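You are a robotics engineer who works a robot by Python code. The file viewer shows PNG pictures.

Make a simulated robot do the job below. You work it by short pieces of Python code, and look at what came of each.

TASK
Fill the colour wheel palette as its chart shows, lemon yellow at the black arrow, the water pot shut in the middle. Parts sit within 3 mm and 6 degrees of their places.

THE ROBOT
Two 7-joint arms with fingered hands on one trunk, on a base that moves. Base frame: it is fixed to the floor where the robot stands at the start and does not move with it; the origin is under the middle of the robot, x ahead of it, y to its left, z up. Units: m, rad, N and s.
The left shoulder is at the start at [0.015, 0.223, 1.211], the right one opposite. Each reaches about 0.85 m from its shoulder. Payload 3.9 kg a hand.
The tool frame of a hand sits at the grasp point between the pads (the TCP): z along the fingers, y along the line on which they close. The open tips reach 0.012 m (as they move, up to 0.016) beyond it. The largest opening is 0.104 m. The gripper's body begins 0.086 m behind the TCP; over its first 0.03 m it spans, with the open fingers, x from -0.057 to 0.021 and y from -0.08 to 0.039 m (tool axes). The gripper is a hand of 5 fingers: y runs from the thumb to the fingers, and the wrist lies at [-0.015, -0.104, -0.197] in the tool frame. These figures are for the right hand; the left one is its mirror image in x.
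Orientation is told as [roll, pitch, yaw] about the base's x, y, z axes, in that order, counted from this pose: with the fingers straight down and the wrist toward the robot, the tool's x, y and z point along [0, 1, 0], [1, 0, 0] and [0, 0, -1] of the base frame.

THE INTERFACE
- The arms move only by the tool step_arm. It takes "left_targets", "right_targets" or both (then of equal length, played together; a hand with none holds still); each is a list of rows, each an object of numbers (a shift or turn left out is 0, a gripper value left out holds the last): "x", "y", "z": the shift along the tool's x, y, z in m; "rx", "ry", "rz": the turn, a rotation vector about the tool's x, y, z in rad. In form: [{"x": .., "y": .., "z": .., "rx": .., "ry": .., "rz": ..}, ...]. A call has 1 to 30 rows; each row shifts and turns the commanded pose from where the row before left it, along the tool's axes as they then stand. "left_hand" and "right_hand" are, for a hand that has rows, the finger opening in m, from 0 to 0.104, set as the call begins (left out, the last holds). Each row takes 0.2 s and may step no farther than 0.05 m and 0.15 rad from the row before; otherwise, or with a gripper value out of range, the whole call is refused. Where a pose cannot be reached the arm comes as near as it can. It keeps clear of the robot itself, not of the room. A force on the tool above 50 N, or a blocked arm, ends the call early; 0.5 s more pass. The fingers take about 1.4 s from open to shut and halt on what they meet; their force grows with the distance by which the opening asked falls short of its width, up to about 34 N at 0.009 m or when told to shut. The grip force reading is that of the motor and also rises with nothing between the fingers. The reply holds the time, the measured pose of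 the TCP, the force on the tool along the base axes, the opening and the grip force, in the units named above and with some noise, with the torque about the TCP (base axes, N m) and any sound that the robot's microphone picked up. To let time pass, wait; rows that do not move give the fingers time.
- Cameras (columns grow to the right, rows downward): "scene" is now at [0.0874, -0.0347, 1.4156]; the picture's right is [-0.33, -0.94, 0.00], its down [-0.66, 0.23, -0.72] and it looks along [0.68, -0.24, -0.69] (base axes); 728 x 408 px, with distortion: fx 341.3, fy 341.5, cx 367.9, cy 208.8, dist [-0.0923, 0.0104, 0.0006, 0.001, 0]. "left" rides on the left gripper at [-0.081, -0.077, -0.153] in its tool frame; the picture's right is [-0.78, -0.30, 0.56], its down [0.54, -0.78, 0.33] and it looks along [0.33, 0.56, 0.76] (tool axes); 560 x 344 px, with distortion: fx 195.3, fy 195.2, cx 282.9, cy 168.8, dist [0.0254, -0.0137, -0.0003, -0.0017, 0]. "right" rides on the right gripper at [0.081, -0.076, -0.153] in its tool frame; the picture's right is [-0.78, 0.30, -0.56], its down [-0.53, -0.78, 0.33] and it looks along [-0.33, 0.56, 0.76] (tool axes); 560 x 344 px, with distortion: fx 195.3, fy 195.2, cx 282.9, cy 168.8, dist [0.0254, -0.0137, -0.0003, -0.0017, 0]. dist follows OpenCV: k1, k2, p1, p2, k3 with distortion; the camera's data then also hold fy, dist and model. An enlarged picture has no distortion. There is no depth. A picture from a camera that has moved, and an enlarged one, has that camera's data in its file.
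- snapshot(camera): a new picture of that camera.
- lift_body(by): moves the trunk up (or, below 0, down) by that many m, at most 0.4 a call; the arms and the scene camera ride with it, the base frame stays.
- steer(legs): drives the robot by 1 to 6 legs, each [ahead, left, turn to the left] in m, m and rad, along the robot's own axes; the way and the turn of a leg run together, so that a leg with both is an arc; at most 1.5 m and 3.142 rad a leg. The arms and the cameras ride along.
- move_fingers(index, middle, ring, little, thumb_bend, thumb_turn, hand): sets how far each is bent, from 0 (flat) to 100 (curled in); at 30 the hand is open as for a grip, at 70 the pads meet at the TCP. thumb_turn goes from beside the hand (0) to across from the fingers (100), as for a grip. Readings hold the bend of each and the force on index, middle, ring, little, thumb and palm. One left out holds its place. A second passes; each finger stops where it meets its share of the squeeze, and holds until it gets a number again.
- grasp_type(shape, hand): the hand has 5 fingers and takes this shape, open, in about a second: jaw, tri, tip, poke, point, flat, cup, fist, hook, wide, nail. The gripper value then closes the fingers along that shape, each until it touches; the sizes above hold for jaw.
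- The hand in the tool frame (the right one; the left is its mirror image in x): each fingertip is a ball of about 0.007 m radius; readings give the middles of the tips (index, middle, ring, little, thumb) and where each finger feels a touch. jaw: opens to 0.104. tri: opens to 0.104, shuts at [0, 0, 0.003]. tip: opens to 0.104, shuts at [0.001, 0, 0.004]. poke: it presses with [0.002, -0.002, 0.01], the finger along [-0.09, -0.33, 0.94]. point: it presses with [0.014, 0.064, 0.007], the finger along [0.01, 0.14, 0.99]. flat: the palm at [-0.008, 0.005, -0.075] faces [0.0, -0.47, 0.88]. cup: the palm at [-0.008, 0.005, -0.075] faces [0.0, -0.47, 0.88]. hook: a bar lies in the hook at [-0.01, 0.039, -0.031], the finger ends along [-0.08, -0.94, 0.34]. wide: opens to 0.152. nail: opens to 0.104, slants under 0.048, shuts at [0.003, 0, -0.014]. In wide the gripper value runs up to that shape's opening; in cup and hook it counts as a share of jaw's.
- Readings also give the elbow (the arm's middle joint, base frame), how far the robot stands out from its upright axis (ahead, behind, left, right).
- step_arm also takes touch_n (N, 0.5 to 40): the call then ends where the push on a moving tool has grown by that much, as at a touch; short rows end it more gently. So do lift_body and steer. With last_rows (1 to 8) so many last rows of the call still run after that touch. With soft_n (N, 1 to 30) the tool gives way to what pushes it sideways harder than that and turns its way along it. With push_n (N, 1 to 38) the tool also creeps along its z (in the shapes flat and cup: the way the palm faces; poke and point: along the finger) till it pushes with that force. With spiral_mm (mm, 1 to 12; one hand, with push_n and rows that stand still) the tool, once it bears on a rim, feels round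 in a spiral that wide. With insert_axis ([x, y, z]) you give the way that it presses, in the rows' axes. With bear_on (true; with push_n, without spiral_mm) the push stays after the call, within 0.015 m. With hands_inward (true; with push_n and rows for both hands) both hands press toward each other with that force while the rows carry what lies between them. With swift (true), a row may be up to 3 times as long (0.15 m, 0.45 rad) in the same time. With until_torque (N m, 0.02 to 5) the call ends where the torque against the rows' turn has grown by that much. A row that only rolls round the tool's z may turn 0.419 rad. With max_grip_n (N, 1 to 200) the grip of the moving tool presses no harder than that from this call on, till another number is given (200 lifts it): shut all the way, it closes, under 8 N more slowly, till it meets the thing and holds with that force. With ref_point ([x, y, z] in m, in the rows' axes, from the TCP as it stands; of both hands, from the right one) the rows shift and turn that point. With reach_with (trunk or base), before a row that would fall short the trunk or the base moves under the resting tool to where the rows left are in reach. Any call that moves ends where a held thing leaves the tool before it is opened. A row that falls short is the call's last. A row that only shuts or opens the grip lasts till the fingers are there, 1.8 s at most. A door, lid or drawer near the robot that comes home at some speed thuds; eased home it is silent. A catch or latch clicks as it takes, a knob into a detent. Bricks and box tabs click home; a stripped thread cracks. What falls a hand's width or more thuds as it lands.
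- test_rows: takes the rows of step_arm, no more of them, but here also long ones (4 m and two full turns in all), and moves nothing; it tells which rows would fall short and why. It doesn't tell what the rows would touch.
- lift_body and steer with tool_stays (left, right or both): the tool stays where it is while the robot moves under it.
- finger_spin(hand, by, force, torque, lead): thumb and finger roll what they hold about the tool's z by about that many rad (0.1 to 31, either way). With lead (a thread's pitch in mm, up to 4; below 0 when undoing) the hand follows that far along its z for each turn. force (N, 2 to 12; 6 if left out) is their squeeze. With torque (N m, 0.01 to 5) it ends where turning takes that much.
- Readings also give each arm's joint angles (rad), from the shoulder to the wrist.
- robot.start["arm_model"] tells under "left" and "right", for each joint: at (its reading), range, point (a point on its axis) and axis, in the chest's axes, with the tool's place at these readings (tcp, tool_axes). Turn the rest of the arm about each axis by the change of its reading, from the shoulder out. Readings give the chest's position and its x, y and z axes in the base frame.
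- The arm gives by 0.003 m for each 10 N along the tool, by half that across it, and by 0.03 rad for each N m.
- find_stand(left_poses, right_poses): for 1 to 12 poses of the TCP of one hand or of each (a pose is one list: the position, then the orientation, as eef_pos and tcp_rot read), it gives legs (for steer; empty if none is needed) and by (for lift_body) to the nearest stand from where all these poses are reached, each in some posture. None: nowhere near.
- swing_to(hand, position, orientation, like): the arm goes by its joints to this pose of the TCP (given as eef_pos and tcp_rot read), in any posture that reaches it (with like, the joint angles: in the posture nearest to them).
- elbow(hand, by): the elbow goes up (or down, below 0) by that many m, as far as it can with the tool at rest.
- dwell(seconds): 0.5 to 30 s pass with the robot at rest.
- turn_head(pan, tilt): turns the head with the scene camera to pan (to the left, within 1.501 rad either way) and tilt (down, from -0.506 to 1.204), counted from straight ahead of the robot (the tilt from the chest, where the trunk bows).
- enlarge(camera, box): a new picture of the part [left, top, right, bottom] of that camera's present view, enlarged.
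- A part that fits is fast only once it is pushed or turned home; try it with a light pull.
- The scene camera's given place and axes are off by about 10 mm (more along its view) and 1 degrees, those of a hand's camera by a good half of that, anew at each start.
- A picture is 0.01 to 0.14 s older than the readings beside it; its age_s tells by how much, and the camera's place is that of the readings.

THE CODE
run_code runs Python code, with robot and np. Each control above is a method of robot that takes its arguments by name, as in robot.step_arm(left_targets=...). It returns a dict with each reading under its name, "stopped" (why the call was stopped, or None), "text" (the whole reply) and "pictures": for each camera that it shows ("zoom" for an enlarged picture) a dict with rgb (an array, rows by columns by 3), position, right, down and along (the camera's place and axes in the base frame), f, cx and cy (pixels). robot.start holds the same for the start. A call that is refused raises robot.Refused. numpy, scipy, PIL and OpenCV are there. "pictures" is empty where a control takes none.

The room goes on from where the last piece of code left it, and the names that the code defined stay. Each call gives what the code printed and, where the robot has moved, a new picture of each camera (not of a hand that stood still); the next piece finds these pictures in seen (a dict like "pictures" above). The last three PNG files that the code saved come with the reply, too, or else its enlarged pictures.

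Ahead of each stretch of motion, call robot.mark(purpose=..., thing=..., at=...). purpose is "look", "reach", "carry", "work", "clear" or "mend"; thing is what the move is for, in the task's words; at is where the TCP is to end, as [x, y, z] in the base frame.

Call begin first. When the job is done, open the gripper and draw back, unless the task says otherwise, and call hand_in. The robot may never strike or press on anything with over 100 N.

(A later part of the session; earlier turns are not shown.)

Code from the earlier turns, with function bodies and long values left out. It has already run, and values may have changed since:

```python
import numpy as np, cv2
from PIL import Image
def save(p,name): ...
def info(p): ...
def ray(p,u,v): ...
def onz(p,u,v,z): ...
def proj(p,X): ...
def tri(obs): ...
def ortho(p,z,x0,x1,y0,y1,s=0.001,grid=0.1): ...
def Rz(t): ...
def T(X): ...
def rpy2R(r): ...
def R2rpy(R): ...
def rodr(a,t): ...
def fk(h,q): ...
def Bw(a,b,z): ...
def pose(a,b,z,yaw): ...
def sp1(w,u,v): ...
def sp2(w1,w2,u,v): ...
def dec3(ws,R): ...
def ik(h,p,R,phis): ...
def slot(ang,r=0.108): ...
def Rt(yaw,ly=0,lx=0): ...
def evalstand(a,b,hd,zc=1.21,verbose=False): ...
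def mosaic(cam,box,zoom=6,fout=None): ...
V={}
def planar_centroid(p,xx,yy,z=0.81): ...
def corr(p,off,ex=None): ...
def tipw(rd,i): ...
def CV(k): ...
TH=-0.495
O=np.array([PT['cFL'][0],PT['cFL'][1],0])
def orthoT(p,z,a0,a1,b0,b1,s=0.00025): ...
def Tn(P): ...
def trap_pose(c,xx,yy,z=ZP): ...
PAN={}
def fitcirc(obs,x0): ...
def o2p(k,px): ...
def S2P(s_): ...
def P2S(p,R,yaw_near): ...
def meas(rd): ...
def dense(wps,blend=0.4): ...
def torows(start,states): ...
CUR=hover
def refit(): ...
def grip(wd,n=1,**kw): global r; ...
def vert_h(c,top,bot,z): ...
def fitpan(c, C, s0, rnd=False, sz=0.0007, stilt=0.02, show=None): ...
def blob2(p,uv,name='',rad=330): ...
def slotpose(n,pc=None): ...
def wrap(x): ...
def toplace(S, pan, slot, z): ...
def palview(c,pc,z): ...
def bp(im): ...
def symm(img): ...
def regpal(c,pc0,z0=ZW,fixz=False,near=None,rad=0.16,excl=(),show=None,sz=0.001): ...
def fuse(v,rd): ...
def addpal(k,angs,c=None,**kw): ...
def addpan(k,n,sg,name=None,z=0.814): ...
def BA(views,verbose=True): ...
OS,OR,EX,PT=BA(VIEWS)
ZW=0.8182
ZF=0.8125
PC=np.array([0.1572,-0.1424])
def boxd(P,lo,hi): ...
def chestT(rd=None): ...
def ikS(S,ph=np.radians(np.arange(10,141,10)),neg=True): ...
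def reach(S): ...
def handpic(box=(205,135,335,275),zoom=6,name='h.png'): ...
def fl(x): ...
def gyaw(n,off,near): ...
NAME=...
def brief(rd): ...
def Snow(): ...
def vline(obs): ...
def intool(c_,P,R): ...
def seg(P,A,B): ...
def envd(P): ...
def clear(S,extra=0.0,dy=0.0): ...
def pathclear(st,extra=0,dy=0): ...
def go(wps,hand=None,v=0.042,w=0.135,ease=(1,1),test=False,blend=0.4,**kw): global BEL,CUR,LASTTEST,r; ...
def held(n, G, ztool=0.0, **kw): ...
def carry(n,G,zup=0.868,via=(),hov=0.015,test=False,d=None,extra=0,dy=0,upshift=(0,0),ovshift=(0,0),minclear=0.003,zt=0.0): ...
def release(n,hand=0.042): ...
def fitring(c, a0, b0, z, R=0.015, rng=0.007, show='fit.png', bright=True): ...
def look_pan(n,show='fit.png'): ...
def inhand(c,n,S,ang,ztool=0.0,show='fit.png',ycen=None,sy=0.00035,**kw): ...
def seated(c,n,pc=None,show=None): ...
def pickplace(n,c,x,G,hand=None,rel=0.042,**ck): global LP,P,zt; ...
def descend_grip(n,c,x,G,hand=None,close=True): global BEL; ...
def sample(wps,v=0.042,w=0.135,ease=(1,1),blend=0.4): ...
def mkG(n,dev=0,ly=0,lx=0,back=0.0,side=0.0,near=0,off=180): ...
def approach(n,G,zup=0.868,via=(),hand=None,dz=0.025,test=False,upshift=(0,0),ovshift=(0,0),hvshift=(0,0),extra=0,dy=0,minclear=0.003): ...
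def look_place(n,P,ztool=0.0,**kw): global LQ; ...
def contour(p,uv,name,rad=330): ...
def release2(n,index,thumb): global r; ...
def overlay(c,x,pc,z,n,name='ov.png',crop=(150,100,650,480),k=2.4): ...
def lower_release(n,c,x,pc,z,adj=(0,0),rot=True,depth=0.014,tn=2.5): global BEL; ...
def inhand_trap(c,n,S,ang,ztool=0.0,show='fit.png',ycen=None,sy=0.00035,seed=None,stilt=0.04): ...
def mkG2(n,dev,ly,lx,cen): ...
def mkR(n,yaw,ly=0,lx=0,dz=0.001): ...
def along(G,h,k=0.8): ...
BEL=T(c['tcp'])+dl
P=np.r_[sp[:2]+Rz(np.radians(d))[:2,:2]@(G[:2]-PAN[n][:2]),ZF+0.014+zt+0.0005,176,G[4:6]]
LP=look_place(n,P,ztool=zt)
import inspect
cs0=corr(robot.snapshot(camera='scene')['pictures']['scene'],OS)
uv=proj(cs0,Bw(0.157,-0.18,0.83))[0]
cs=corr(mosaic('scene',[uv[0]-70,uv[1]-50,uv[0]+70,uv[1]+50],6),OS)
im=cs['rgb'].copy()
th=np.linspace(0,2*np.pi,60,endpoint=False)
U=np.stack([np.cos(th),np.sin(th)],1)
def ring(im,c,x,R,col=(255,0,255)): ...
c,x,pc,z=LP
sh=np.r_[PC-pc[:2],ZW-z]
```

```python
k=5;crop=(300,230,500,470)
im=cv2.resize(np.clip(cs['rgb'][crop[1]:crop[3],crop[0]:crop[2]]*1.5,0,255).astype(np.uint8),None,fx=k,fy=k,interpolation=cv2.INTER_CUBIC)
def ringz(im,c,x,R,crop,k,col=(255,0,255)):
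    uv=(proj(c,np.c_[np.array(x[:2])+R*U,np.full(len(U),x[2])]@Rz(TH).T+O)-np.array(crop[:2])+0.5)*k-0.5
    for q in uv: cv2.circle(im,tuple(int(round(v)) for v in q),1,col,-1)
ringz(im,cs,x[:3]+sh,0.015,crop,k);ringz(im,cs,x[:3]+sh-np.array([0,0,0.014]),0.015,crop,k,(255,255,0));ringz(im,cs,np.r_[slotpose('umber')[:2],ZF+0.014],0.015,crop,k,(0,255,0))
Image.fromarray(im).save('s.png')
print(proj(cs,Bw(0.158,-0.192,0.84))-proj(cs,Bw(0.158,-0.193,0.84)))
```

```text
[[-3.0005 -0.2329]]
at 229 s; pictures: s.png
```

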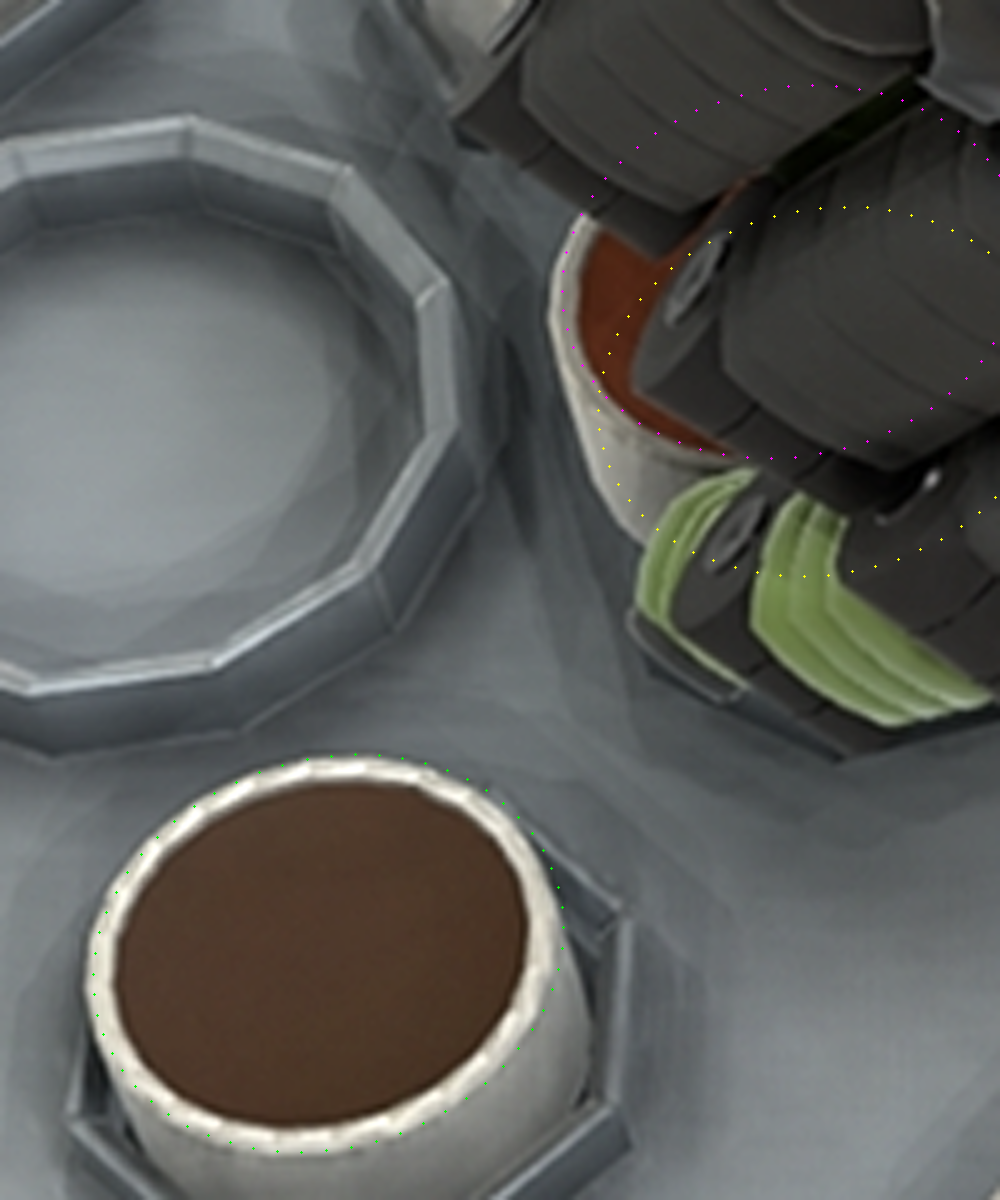

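```python
n='sienna'
robot.mark(purpose='carry',thing=NAME[n],at=fl(Bw(*P[:3])))
sh_=lower_release(n,*LP,adj=(0,0))
c=handpic()
```

```text
t 231.1 stop stopped in row 6 (right hand): the force on the tool changed by as muc S [  0.156   -0.2      0.8283 176.0166 -35.0592  -1.19  ] F [-0.1, -0.5, -0.5] w 0.0233 ff [5.3, 0.1, 0.0, 0.0, 5.7, 0.0] 
  q [0.73, 0.949, -1.012, 1.564, 1.986, -1.129, -2.278] elb [ 0.1608 -0.5856  1.0598] touch [[-0.0006, 0.0139, 0.0046], None, None, None, [-0.0017, -0.0155, 0.0046]]
short of seat mm 3.6
at 231 s; pictures: scene, right, h.png
```

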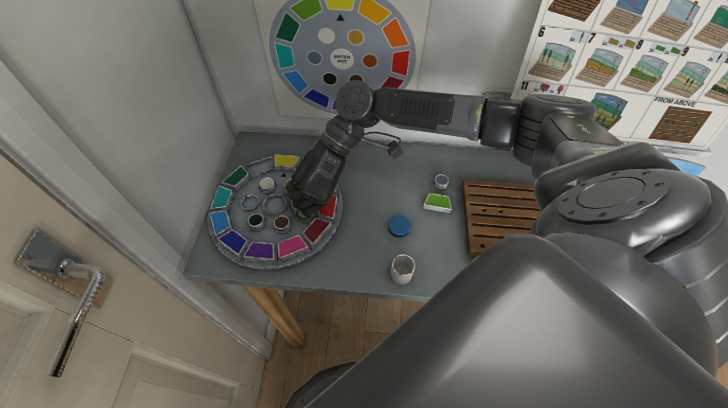

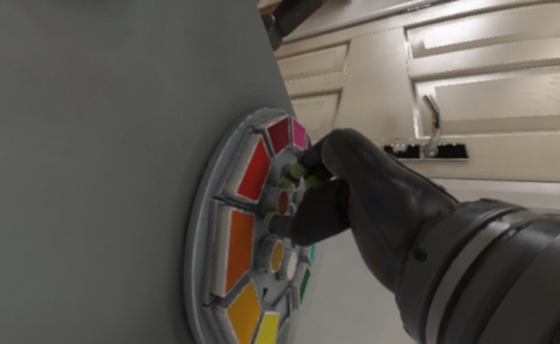

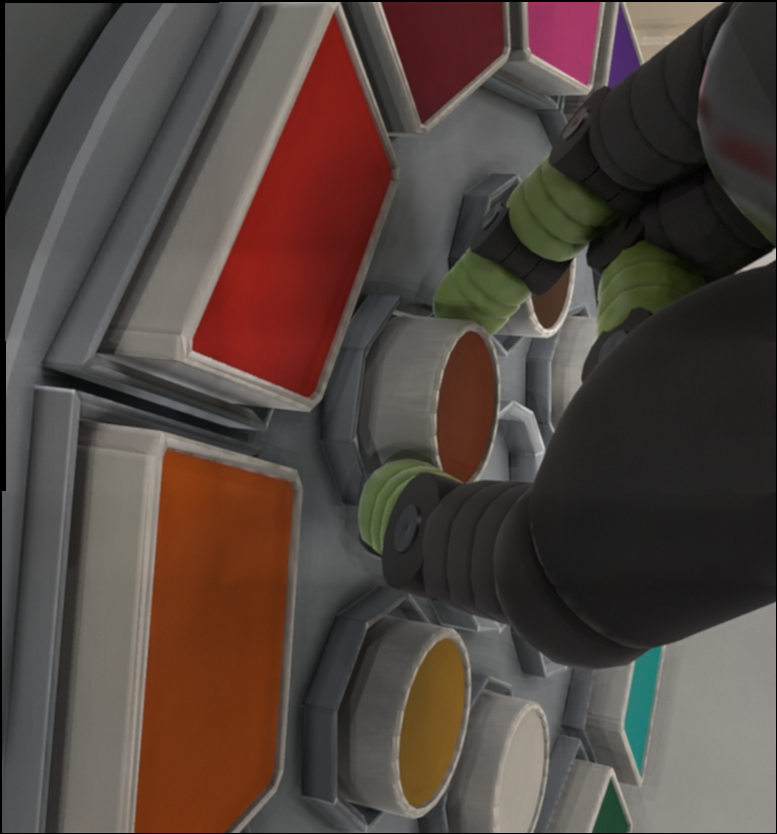

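```python
release(n,hand=0.040)
G=mkG('lgreen',0,15,0,near=180,off=0);G[2]-=0.0005;print(G)
approach('lgreen',G,zup=0.872,hand=0.046,test=True)
```

```text
t 232.8 stop  S [  0.1558  -0.1999   0.8285 176.0166 -35.0592  -1.19  ] F [0.4, 0.8, 0.2] w 0.0391 ff [0.1, 0.0, 0.0, 0.0, 0.0, 0.1] 
  q [0.73, 0.949, -1.012, 1.564, 1.986, -1.129, -2.278] elb [ 0.1619 -0.5857  1.0604] touch None
palette [ 0.1546 -0.1385 -0.4355] 0.8174 0.404 7351
sienna off mm [ 1.7 -3. ] score 34.0
[  0.1985  -0.471    0.8152 173.1843  15.       0.    ]
11 every row is in reach
clear (0.0165, 'wrist/back') at grasp (0.0165, 'wrist/back') reach 0.49
at 233 s; pictures: scene, right, h.png
```

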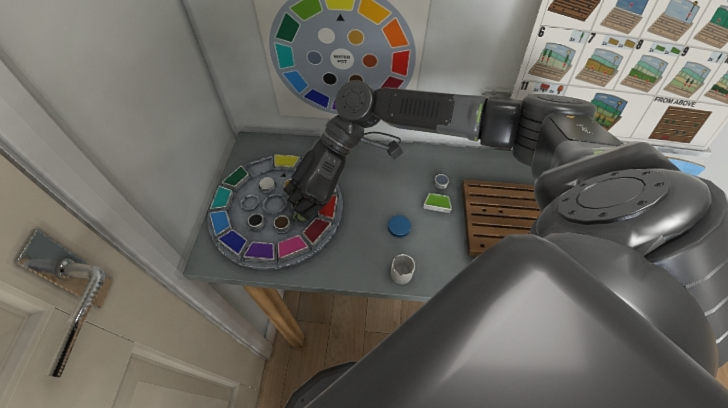

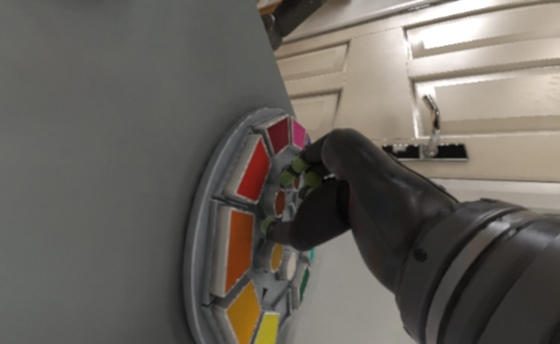

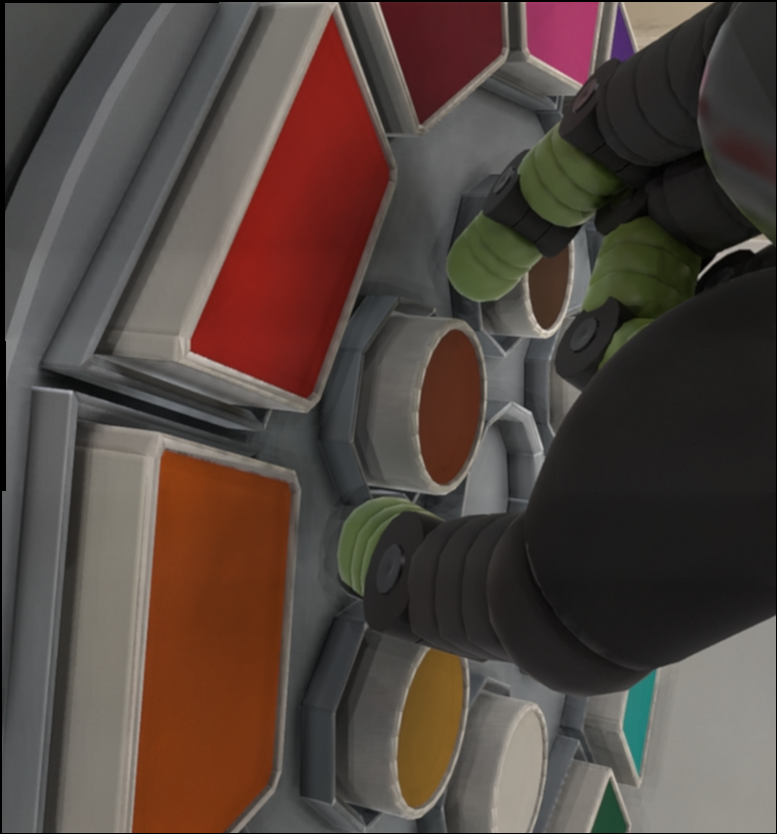

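```python
n='lgreen'
approach(n,G,zup=0.872,hand=0.044)
c,x=look_pan(n)
cs=corr(mosaic('scene',[200,140,350,270],6),OS);seated(cs,'sienna',show='s.png')
```

```text
11 every row is in reach
clear (0.0165, 'wrist/back') at grasp (0.0165, 'wrist/back') reach 0.49
t 235.4 stop  S [  0.1968  -0.4746   0.8408 173.3507  15.1261  -0.1187] F [0.0, 0.2, 0.3] w 0.0419 ff [0.0, 0.1, 0.1, 0.0, 0.0, 0.0] 
  q [0.817, 1.267, -1.166, 1.573, 1.857, -1.71, -1.913] elb [ 0.157  -0.661   1.1341] touch None
lgreen seen [  0.1984  -0.4734   0.8148 172.7933] vs map [ 0.1 -1.4] edge 0.29 rms 0.05 555 tcp [ 0.1984 -0.4735  0.8404]
sienna off mm [-0.4  0.4] score 47.5
at 235 s; pictures: scene, right, fit.png, s.png
```

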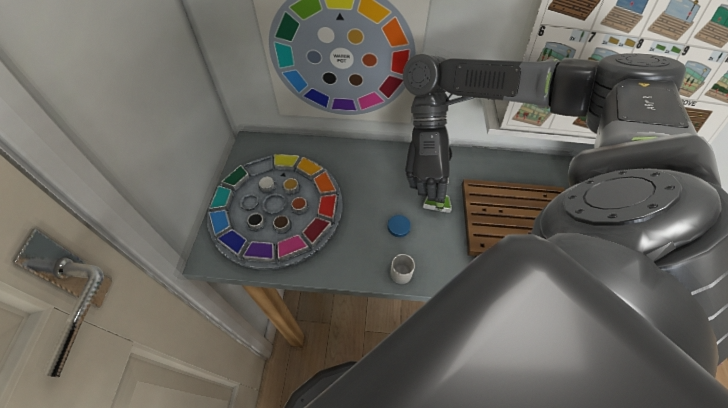

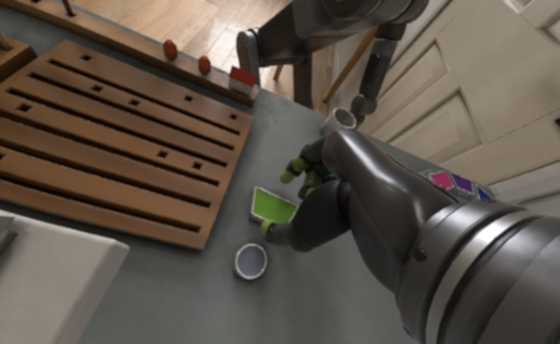

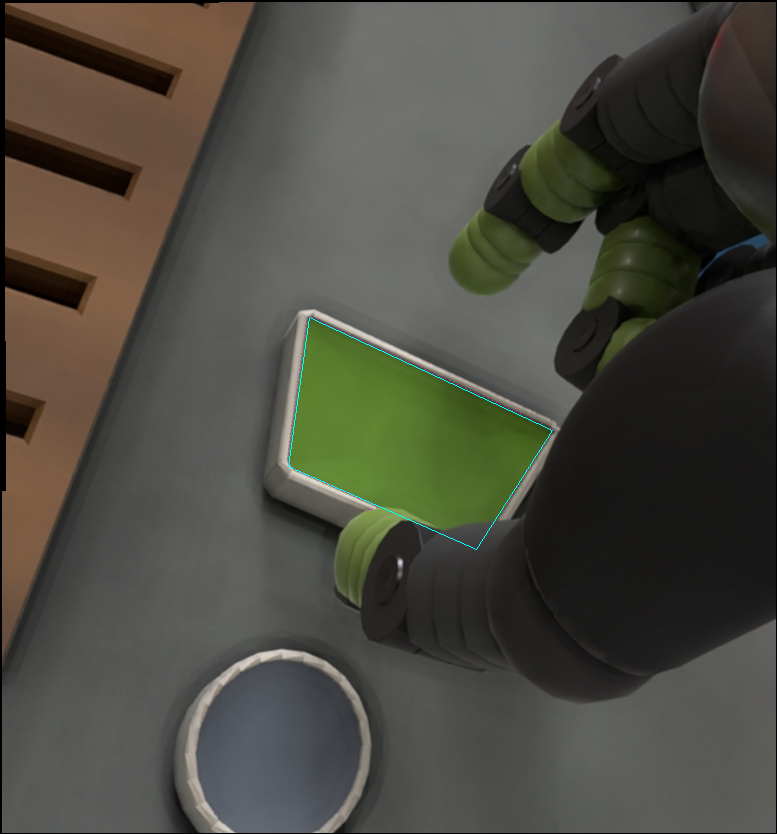

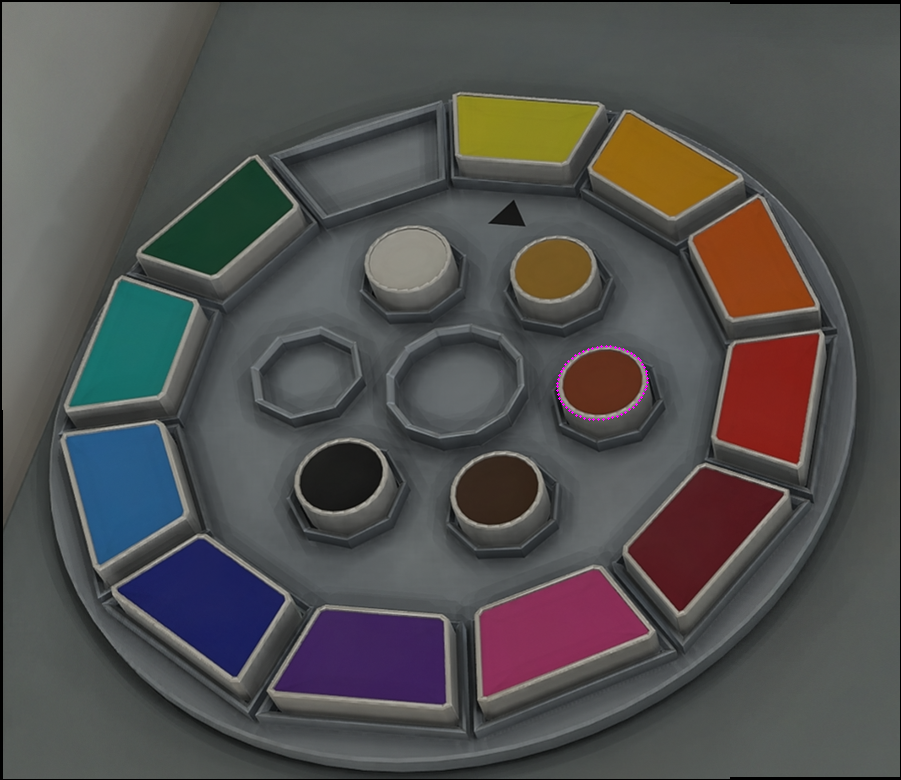

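```python
G=descend_grip(n,c,x,G)
zt=held(n,G,show='fit0.png');print(zt,PAN[n])
P=carry(n,G,zup=0.872,zt=zt,test=True);print(reach(P))
```

```text
t 237.0 stop  S [  0.1987  -0.4722   0.8144 172.8002  14.9541   0.2372] F [0.4, -0.1, -0.6] w 0.0419 ff [0.0, 0.0, 0.0, 0.0, 0.1, 0.0] 
  q [0.78, 1.232, -1.178, 1.527, 1.827, -1.658, -1.937] elb [ 0.159  -0.655   1.1224] touch None
t 238.4 stop  S [  0.1989  -0.4721   0.8146 172.7399  14.8391   0.4742] F [0.3, 0.1, -0.1] w 0.0269 ff [7.1, 0.0, 0.0, 0.1, 7.0, 0.0] 
  q [0.78, 1.234, -1.178, 1.527, 1.827, -1.658, -1.937] elb [ 0.159  -0.655   1.1224] touch [[-0.0002, 0.0148, 0.0036], None, None, None, [-0.0003, -0.0173, 0.0027]]
pan [  0.1993  -0.4734   0.8161 172.4939] tilt [ 0.01  -0.021] edge 0.11 rms 0.04 374 in tool mm [ 2.  -0.2 -1.4] ycen -0.5 k -1.9
-0.0019089115765531517 [  0.1984  -0.4726 172.4939]
23 every row is in reach
clear (-0.0065, 'wrist/back') place [ 0.2516 -0.0898  0.8251 30.2493 15.      0.    ] (0.0644, 'k4/back')
0.9728472418462497
at 238 s; pictures: scene, right, fit0.png
```

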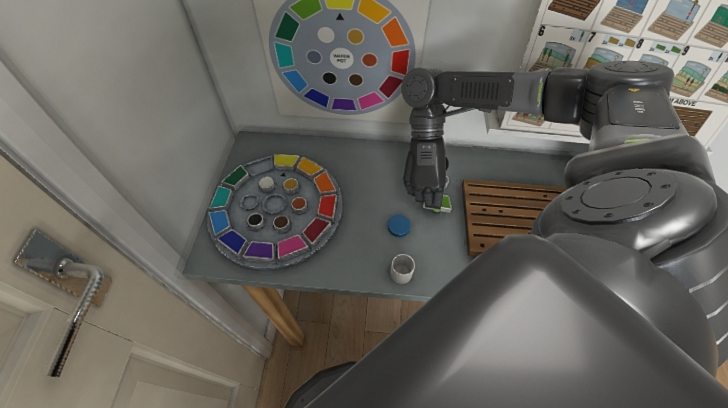

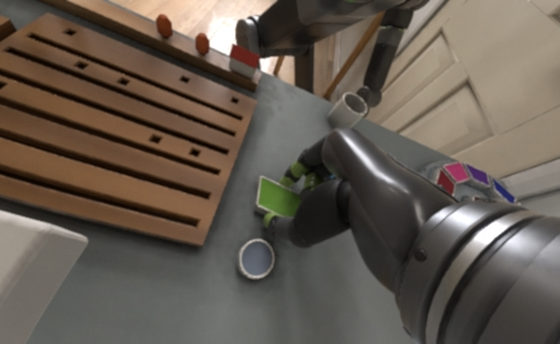

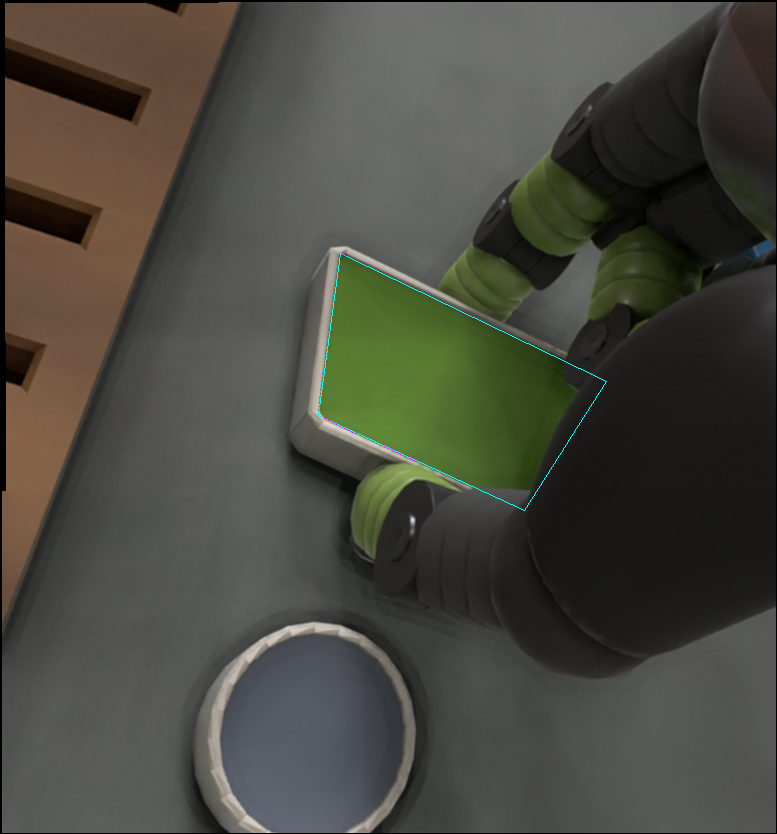

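```python
via=[np.array([0.180,-0.29,0.875,104,15,0])]
P=carry(n,G,zup=0.872,zt=zt,test=True,via=via,upshift=(-0.012,0.004))
```

```text
23 every row is in reach
clear (0.0189, 'wrist/back') place [ 0.2516 -0.0898  0.8251 30.2493 15.      0.    ] (0.0644, 'k4/back')
at 238 s; pictures: scene
```

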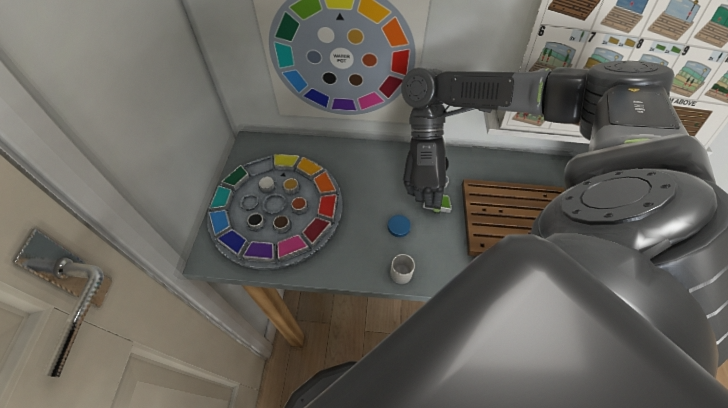

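```python
P=carry(n,G,zup=0.872,zt=zt,via=via,upshift=(-0.012,0.004))
LP=look_place(n,P,ztool=zt);print(LQ)
```

```text
23 every row is in reach
clear (0.0189, 'wrist/back') place [ 0.2516 -0.0898  0.8251 30.2493 15.      0.    ] (0.0644, 'k4/back')
t 243.5 stop  S [ 0.2524 -0.0917  0.8384 30.2333 14.8967  0.2964] F [0.6, 0.4, -0.4] w 0.0266 ff [6.5, 0.0, 0.1, 0.0, 6.5, 0.1] 
  q [0.927, 0.717, -1.164, 1.566, 0.595, -1.0, 1.262] elb [ 0.1693 -0.4949  1.0537] touch [[0.0008, 0.0153, 0.0039], None, None, None, [-0.0001, -0.0166, 0.0034]]
palette [ 0.156  -0.1434  0.1136] 0.8179 0.828 8137
  seated vs palette [('teal', array([-0.1,  0.6])), ('dgreen', array([1.1, 0.4])), ('amber', array([ 0.8, -0.2]))]
pan [ 0.2508 -0.0904  0.8395 30.7006] tilt [ 0.014 -0.043] edge -0.06 rms 0.06 451 in tool mm [ 1.3 -0.6 -0.8] ycen -0.5 k 0.8
offset mm [-1.5  1.2] deg -0.59
True
at 244 s; pictures: scene, right, fit.png
```

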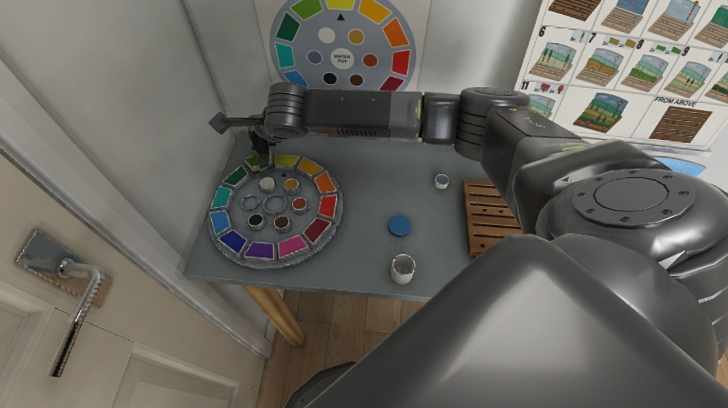

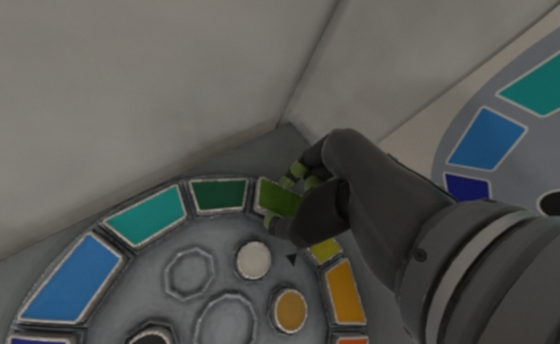

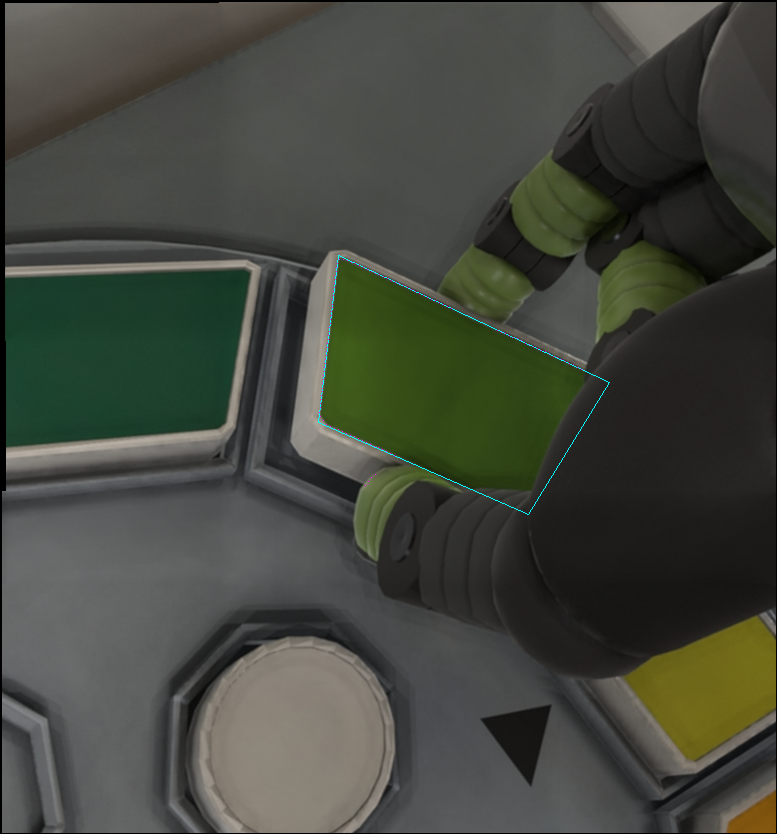

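```python
sh_=lower_release(n,*LP)
if sh_<0.0047: release(n,hand=0.040)
else: c=handpic()
```

```text
t 244.8 stop  S [ 0.2498 -0.0883  0.8273 29.8457 15.2979  0.2376] F [0.3, -0.3, 1.0] w 0.0266 ff [8.5, 0.0, 0.0, 0.0, 6.5, 0.0] 
  q [0.906, 0.702, -1.166, 1.548, 0.567, -0.986, 1.278] elb [ 0.167  -0.4967  1.0506] touch [[-0.0003, 0.0164, 0.0042], None, None, None, [-0.0007, -0.0176, 0.0028]]
short of seat mm 1.7
t 247.0 stop  S [ 0.2496 -0.0896  0.8257 29.8457 15.2979  0.2376] F [0.4, 0.4, -0.6] w 0.04 ff [0.1, 0.0, 0.1, 0.0, 0.0, 0.1] 
  q [0.904, 0.703, -1.166, 1.552, 0.564, -0.986, 1.281] elb [ 0.1656 -0.4969  1.0487] touch None
palette [ 0.1568 -0.1429  0.1732] 0.8183 0.817 8024
lgreen radial/tang mm [0.1 0.1] deg 0.1 z 0.8266 tilt [ 0.006 -0.029] edge 0.1 rms 0.04 569
at 247 s; pictures: scene, right, h.png
```

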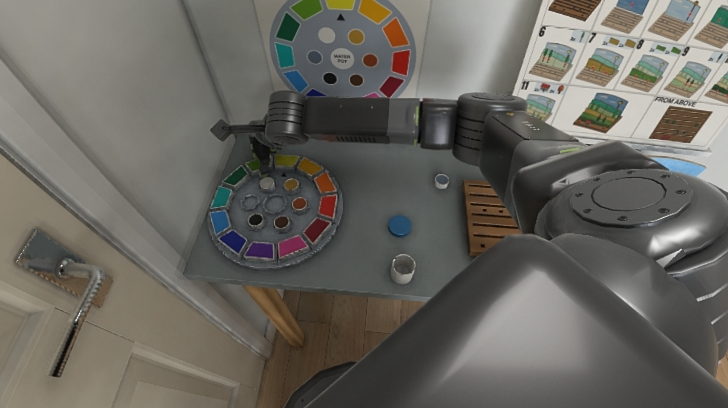

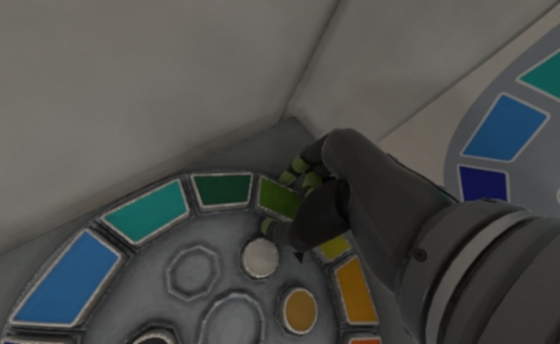

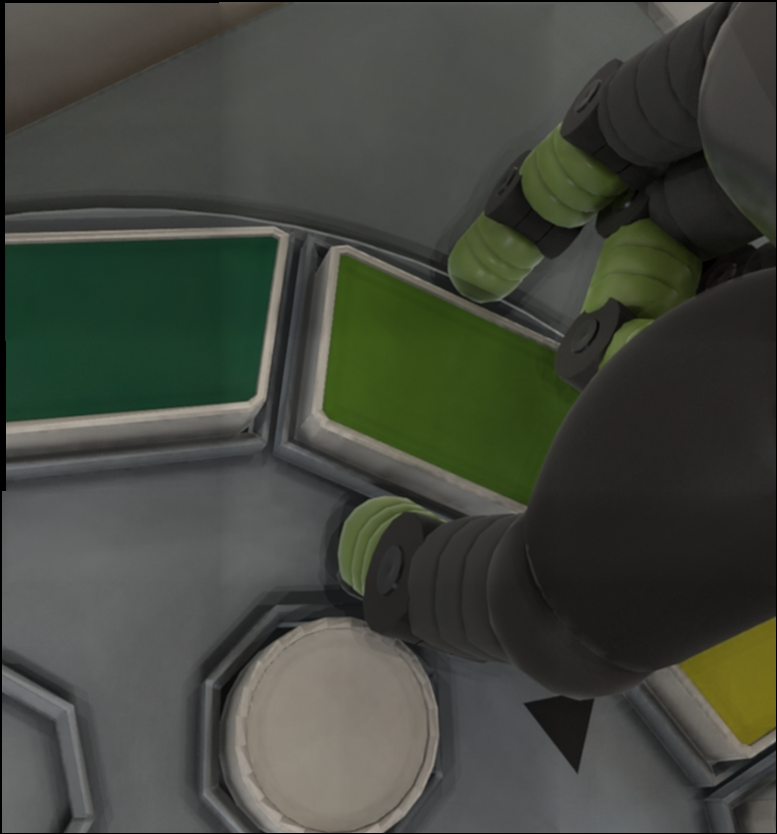

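```python
sp=slotpose('grey')
for ly in (-10,0,10):
    print('ly',ly)
    for yaw in (0,15,30,45,60,75,90):
        G=mkR('grey',yaw,ly,0,0.0005);P=np.r_[sp[:2]+G[:2]-PAN['grey'][:2],0.826,G[3:]]
        print('  ',yaw,clear(G),round(reach(G),2),'|',clear(P),round(reach(P),2))
```

```text
ly -10
   0 (0.0295, 'k4/shelf') 0.37 | (-0.0221, 'cam/left') 0.48
   15 (0.027, 'palm2/shelf') 0.36 | (-0.0053, 'cam/frame') 0.51
   30 (0.0258, 'palm2/shelf') 0.38 | (0.0222, 'cam/frame') 0.62
   45 (0.0201, 'palm3/shelf') 0.42 | (0.0583, 'cam/frame') 0.71
   60 (0.0112, 'palm3/shelf') 0.49 | (0.0654, 'mcp/left') 0.76
   75 (-0.0032, 'palm6/shelf') 0.58 | (0.0651, 'pip/left') 0.76
   90 (-0.0105, 'flange/shelf') 0.68 | (0.0664, 'pip/left') 0.8
ly 0
   0 (0.0183, 'palm2/shelf') 0.36 | (0.0072, 'cam/left') 0.5
   15 (0.013, 'palm2/shelf') 0.39 | (0.0226, 'cam/frame') 0.61
   30 (0.0113, 'palm3/shelf') 0.44 | (0.0479, 'cam/frame') 0.69
   45 (-0.0011, 'palm3/shelf') 0.52 | (0.0745, 'mcp/left') 0.76
   60 (-0.0086, 'palm3/shelf') 0.61 | (0.0697, 'pip/left') 0.77
   75 (-0.0195, 'flange/shelf') 0.69 | (0.0667, 'pip/left') 0.82
   90 (-0.0335, 'flange/shelf') 0.7 | (0.0664, 'pip/left') 0.89
ly 10
   0 (0.017, 'palm2/shelf') 0.38 | (0.0389, 'cam/frame') 0.57
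   15 (0.0099, 'palm2/shelf') 0.44 | (0.0543, 'cam/frame') 0.66
   30 (0.0009, 'palm3/shelf') 0.53 | (0.0779, 'cam/frame') 0.73
   45 (-0.0116, 'palm3/shelf') 0.63 | (0.0797, 'pip/left') 0.75
   60 (-0.0257, 'flange/shelf') 0.71 | (0.0729, 'pip/left') 0.8
   75 (-0.0395, 'flange/shelf') 0.72 | (0.0684, 'pip/left') 0.89
   90 (-0.055, 'wrist/card') 0.72 | (0.0664, 'pip/left') 1.01
at 247 s; pictures: none, as the robot has not moved
```

```python
n='grey'
G=mkR(n,30,-8,0,0.0006)
approach(n,G,zup=0.868,hand=0.046)
c,x=look_pan(n)
```

```text
13 every row is in reach
clear (0.0178, 'palm5/shelf') at grasp (0.0226, 'palm2/shelf') reach 0.39
t 250.0 stop  S [ 0.2515 -0.4823  0.8417 29.7856 -8.1933 -0.0579] F [0.2, -1.3, 0.6] w 0.0442 ff [0.0, 0.0, 0.0, 0.0, 0.1, 0.1] 
  q [0.572, 1.724, -1.325, 2.197, 0.278, -0.763, 1.48] elb [ 0.1018 -0.7432  1.2422] touch None
grey seen [ 0.2539 -0.4813  0.8148] vs map [-0.4  0. ] score 50.6 tcp [ 0.2513 -0.4822  0.8418]
at 250 s; pictures: scene, right, fit.png
```

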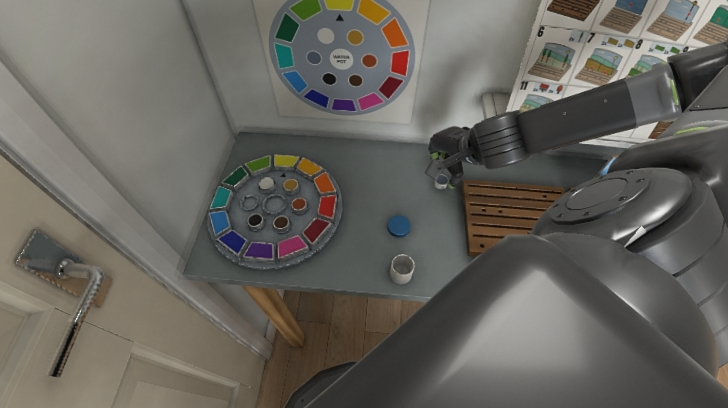

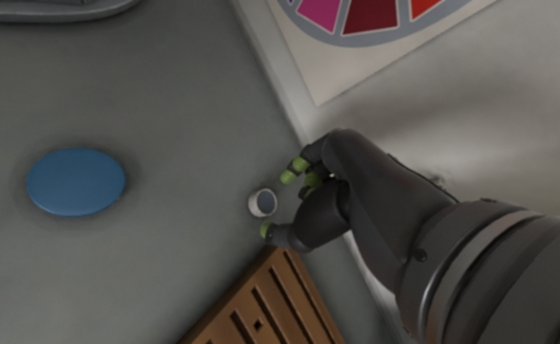

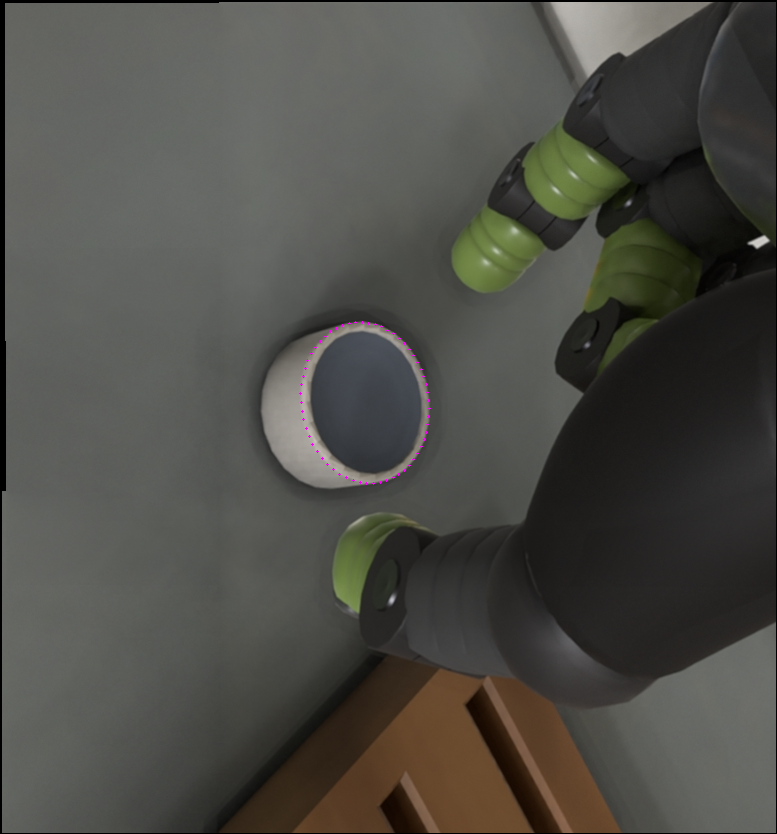

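```python
V['lid1']=handpic((10,135,140,230),6,name='lid.png')
G=descend_grip(n,c,x,G)
zt=held(n,G,show='fit0.png');print(zt,PAN[n])
P=carry(n,G,zup=0.868,zt=zt,d=40,test=True,upshift=(-0.006,0.006))
```

```text
t 251.7 stop  S [ 0.2538 -0.4801  0.8156 29.7856 -8.1933 -0.0579] F [-0.2, 0.3, -0.3] w 0.0442 ff [0.0, 0.0, 0.1, 0.0, 0.0, 0.0] 
  q [0.552, 1.662, -1.358, 2.136, 0.202, -0.756, 1.531] elb [ 0.1071 -0.7379  1.2207] touch None
t 253.2 stop  S [ 0.2537 -0.48    0.8157 29.671  -8.1933 -0.0579] F [0.0, 0.2, 0.3] w 0.0261 ff [5.6, 0.0, 0.0, 0.0, 5.6, 0.1] 
  q [0.552, 1.662, -1.358, 2.136, 0.202, -0.757, 1.532] elb [ 0.1071 -0.7379  1.2207] touch [[-0.0003, 0.0137, 0.0031], None, None, None, [0.0001, -0.0158, 0.003]]
round [ 0.2516 -0.4801  0.8165] score 34.4 in tool mm [ 1.  -1.8 -1.2] ycen -1.9 k -1.1
-0.0010601591961365564 [ 0.2519 -0.4808  0.    ]
14 every row is in reach
clear (0.0218, 'palm2/shelf') place [ 0.1589 -0.0891  0.8259 70.     -8.      0.    ] (0.0645, 'pip/left')
at 253 s; pictures: scene, right, lid.png, fit0.png
```

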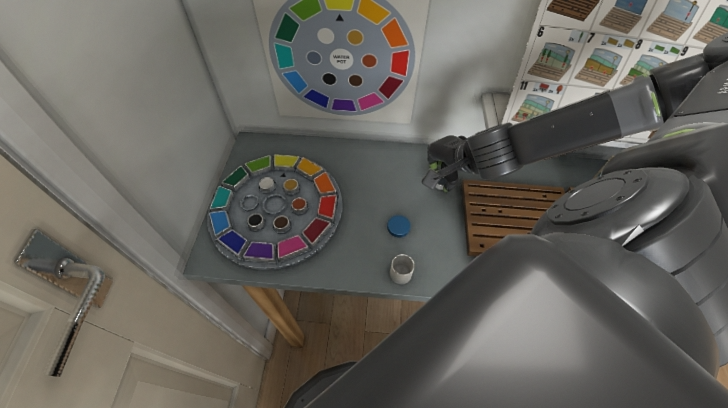

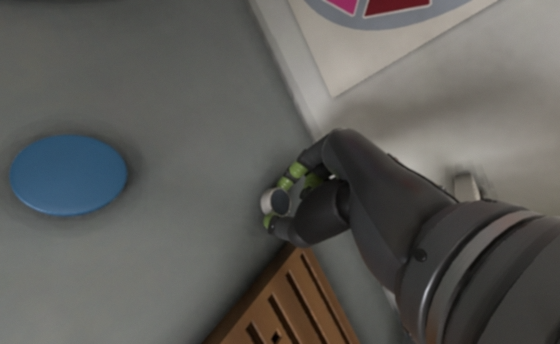

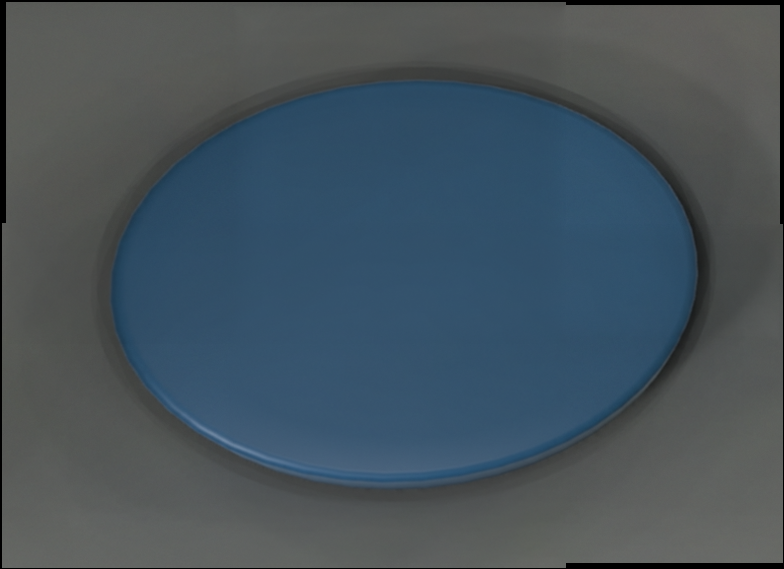

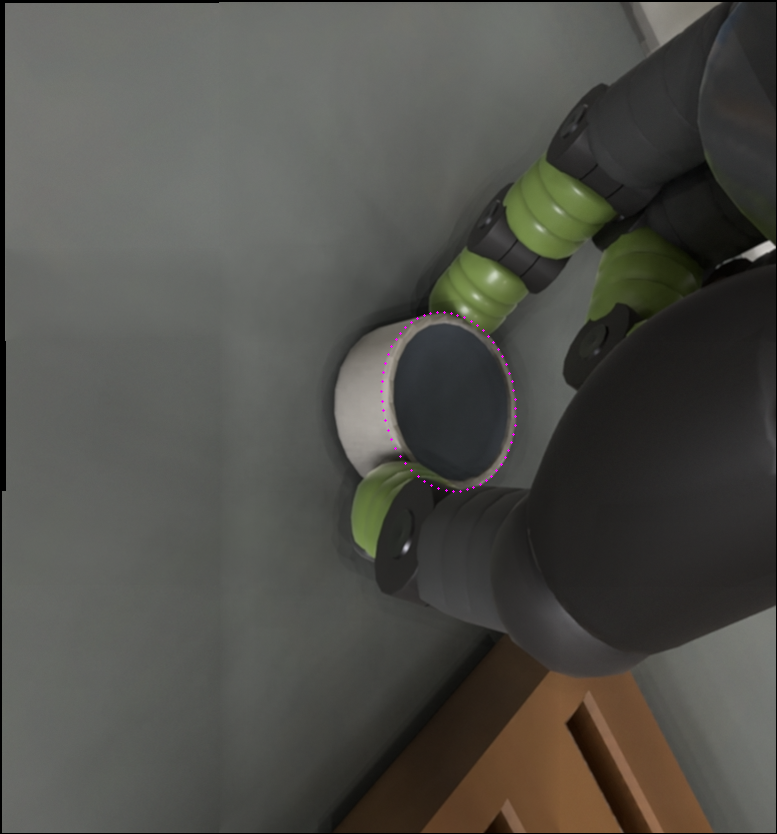

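```python
V['lid2']=handpic((0,120,140,230),6,name=None)
P=carry(n,G,zup=0.868,zt=zt,d=40,upshift=(-0.006,0.006))
LP=look_place(n,P,ztool=zt);print(LQ)
```

```text
14 every row is in reach
clear (0.0218, 'palm2/shelf') place [ 0.1589 -0.0891  0.8259 70.     -8.      0.    ] (0.0645, 'pip/left')
t 256.5 stop  S [ 0.1551 -0.09    0.842  70.3171 -7.563   0.1156] F [0.1, 0.1, -0.2] w 0.0258 ff [5.6, 0.1, 0.0, 0.1, 5.5, 0.0] 
  q [0.962, 0.665, -1.278, 1.777, 0.581, -1.103, 0.674] elb [ 0.1678 -0.4824  1.0564] touch [[-0.0009, 0.014, 0.0046], None, None, None, [0.0002, -0.0159, 0.0038]]
palette [ 0.1564 -0.1433  0.0791] 0.8191 0.799 5265
  seated vs palette [('lblue', array([-0.8,  0.4])), ('teal', array([-0.6,  0.3])), ('blue', array([-0.3,  0.8])), ('purple', array([-0.2, -0.1])), ('yellow', array([-0.9, -0.4]))]
round [ 0.1553 -0.0909  0.8418] score 20.0 in tool mm [ 0.2 -1.4 -0. ] ycen -1.3 k 1.0
offset mm [ 1.  -0.4] deg 0
False
at 256 s; pictures: scene, right, fit.png
```

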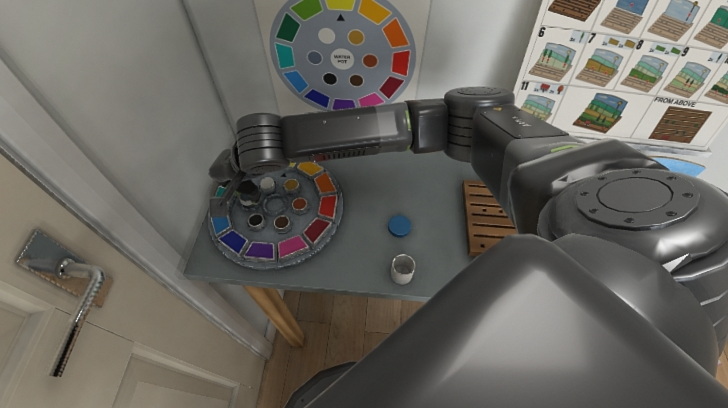

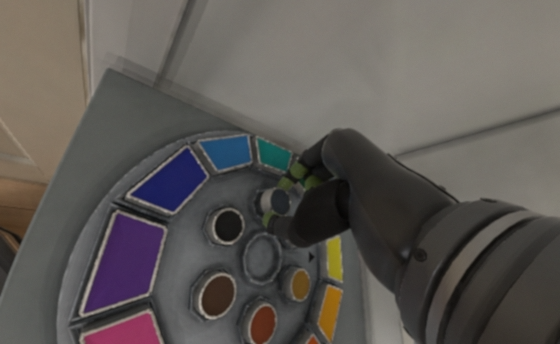

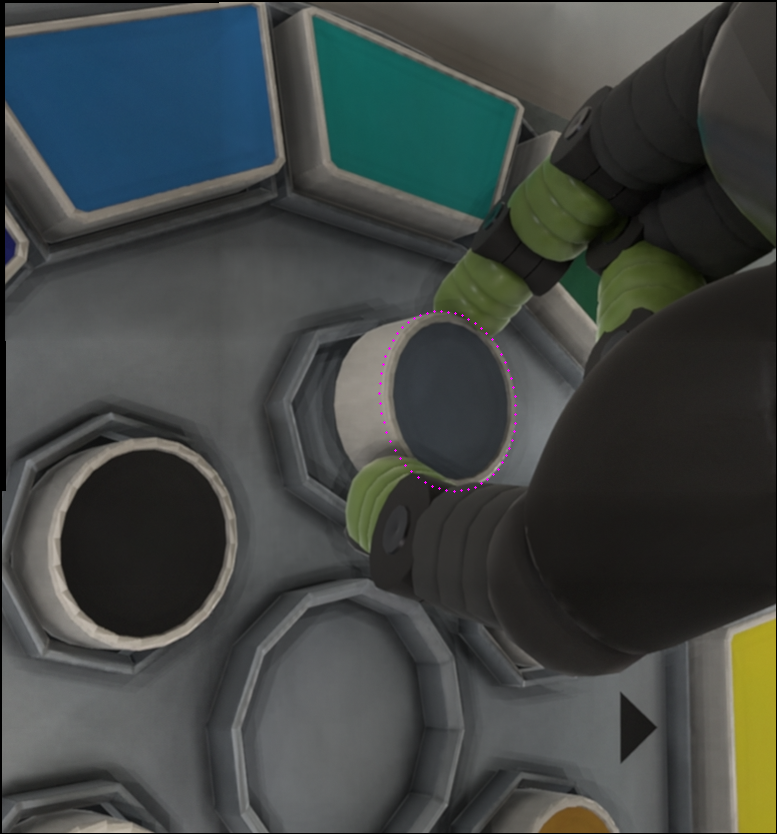

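```python
sh_=lower_release(n,*LP,adj=(-0.0004,0))
if sh_<0.0047: release(n,hand=0.040)
else: c=handpic()
```

```text
t 258.3 stop stopped in row 5 (right hand): the force on the tool changed by as muc S [ 0.1565 -0.0895  0.8307 70.3096 -7.6776  0.0578] F [-0.9, -0.7, 1.8] w 0.0257 ff [5.4, 0.1, 0.1, 0.0, 6.2, 0.1] 
  q [0.941, 0.661, -1.281, 1.756, 0.56, -1.077, 0.674] elb [ 0.164  -0.4806  1.0479] touch [[-0.0007, 0.0141, 0.0043], None, None, None, [0.0004, -0.0155, 0.0024]]
short of seat mm 2.8
t 259.8 stop  S [ 0.1566 -0.0893  0.8305 70.3096 -7.6776  0.0578] F [0.3, 0.3, 0.3] w 0.0394 ff [0.1, 0.1, 0.0, 0.0, 0.2, 0.1] 
  q [0.941, 0.66, -1.281, 1.754, 0.56, -1.077, 0.674] elb [ 0.164  -0.4806  1.0479] touch None
palette [ 0.1557 -0.1436 -0.7408] 0.819 0.645 4606
grey off mm [-1.5  0. ] score 41.3
at 260 s; pictures: scene, right, h.png
```

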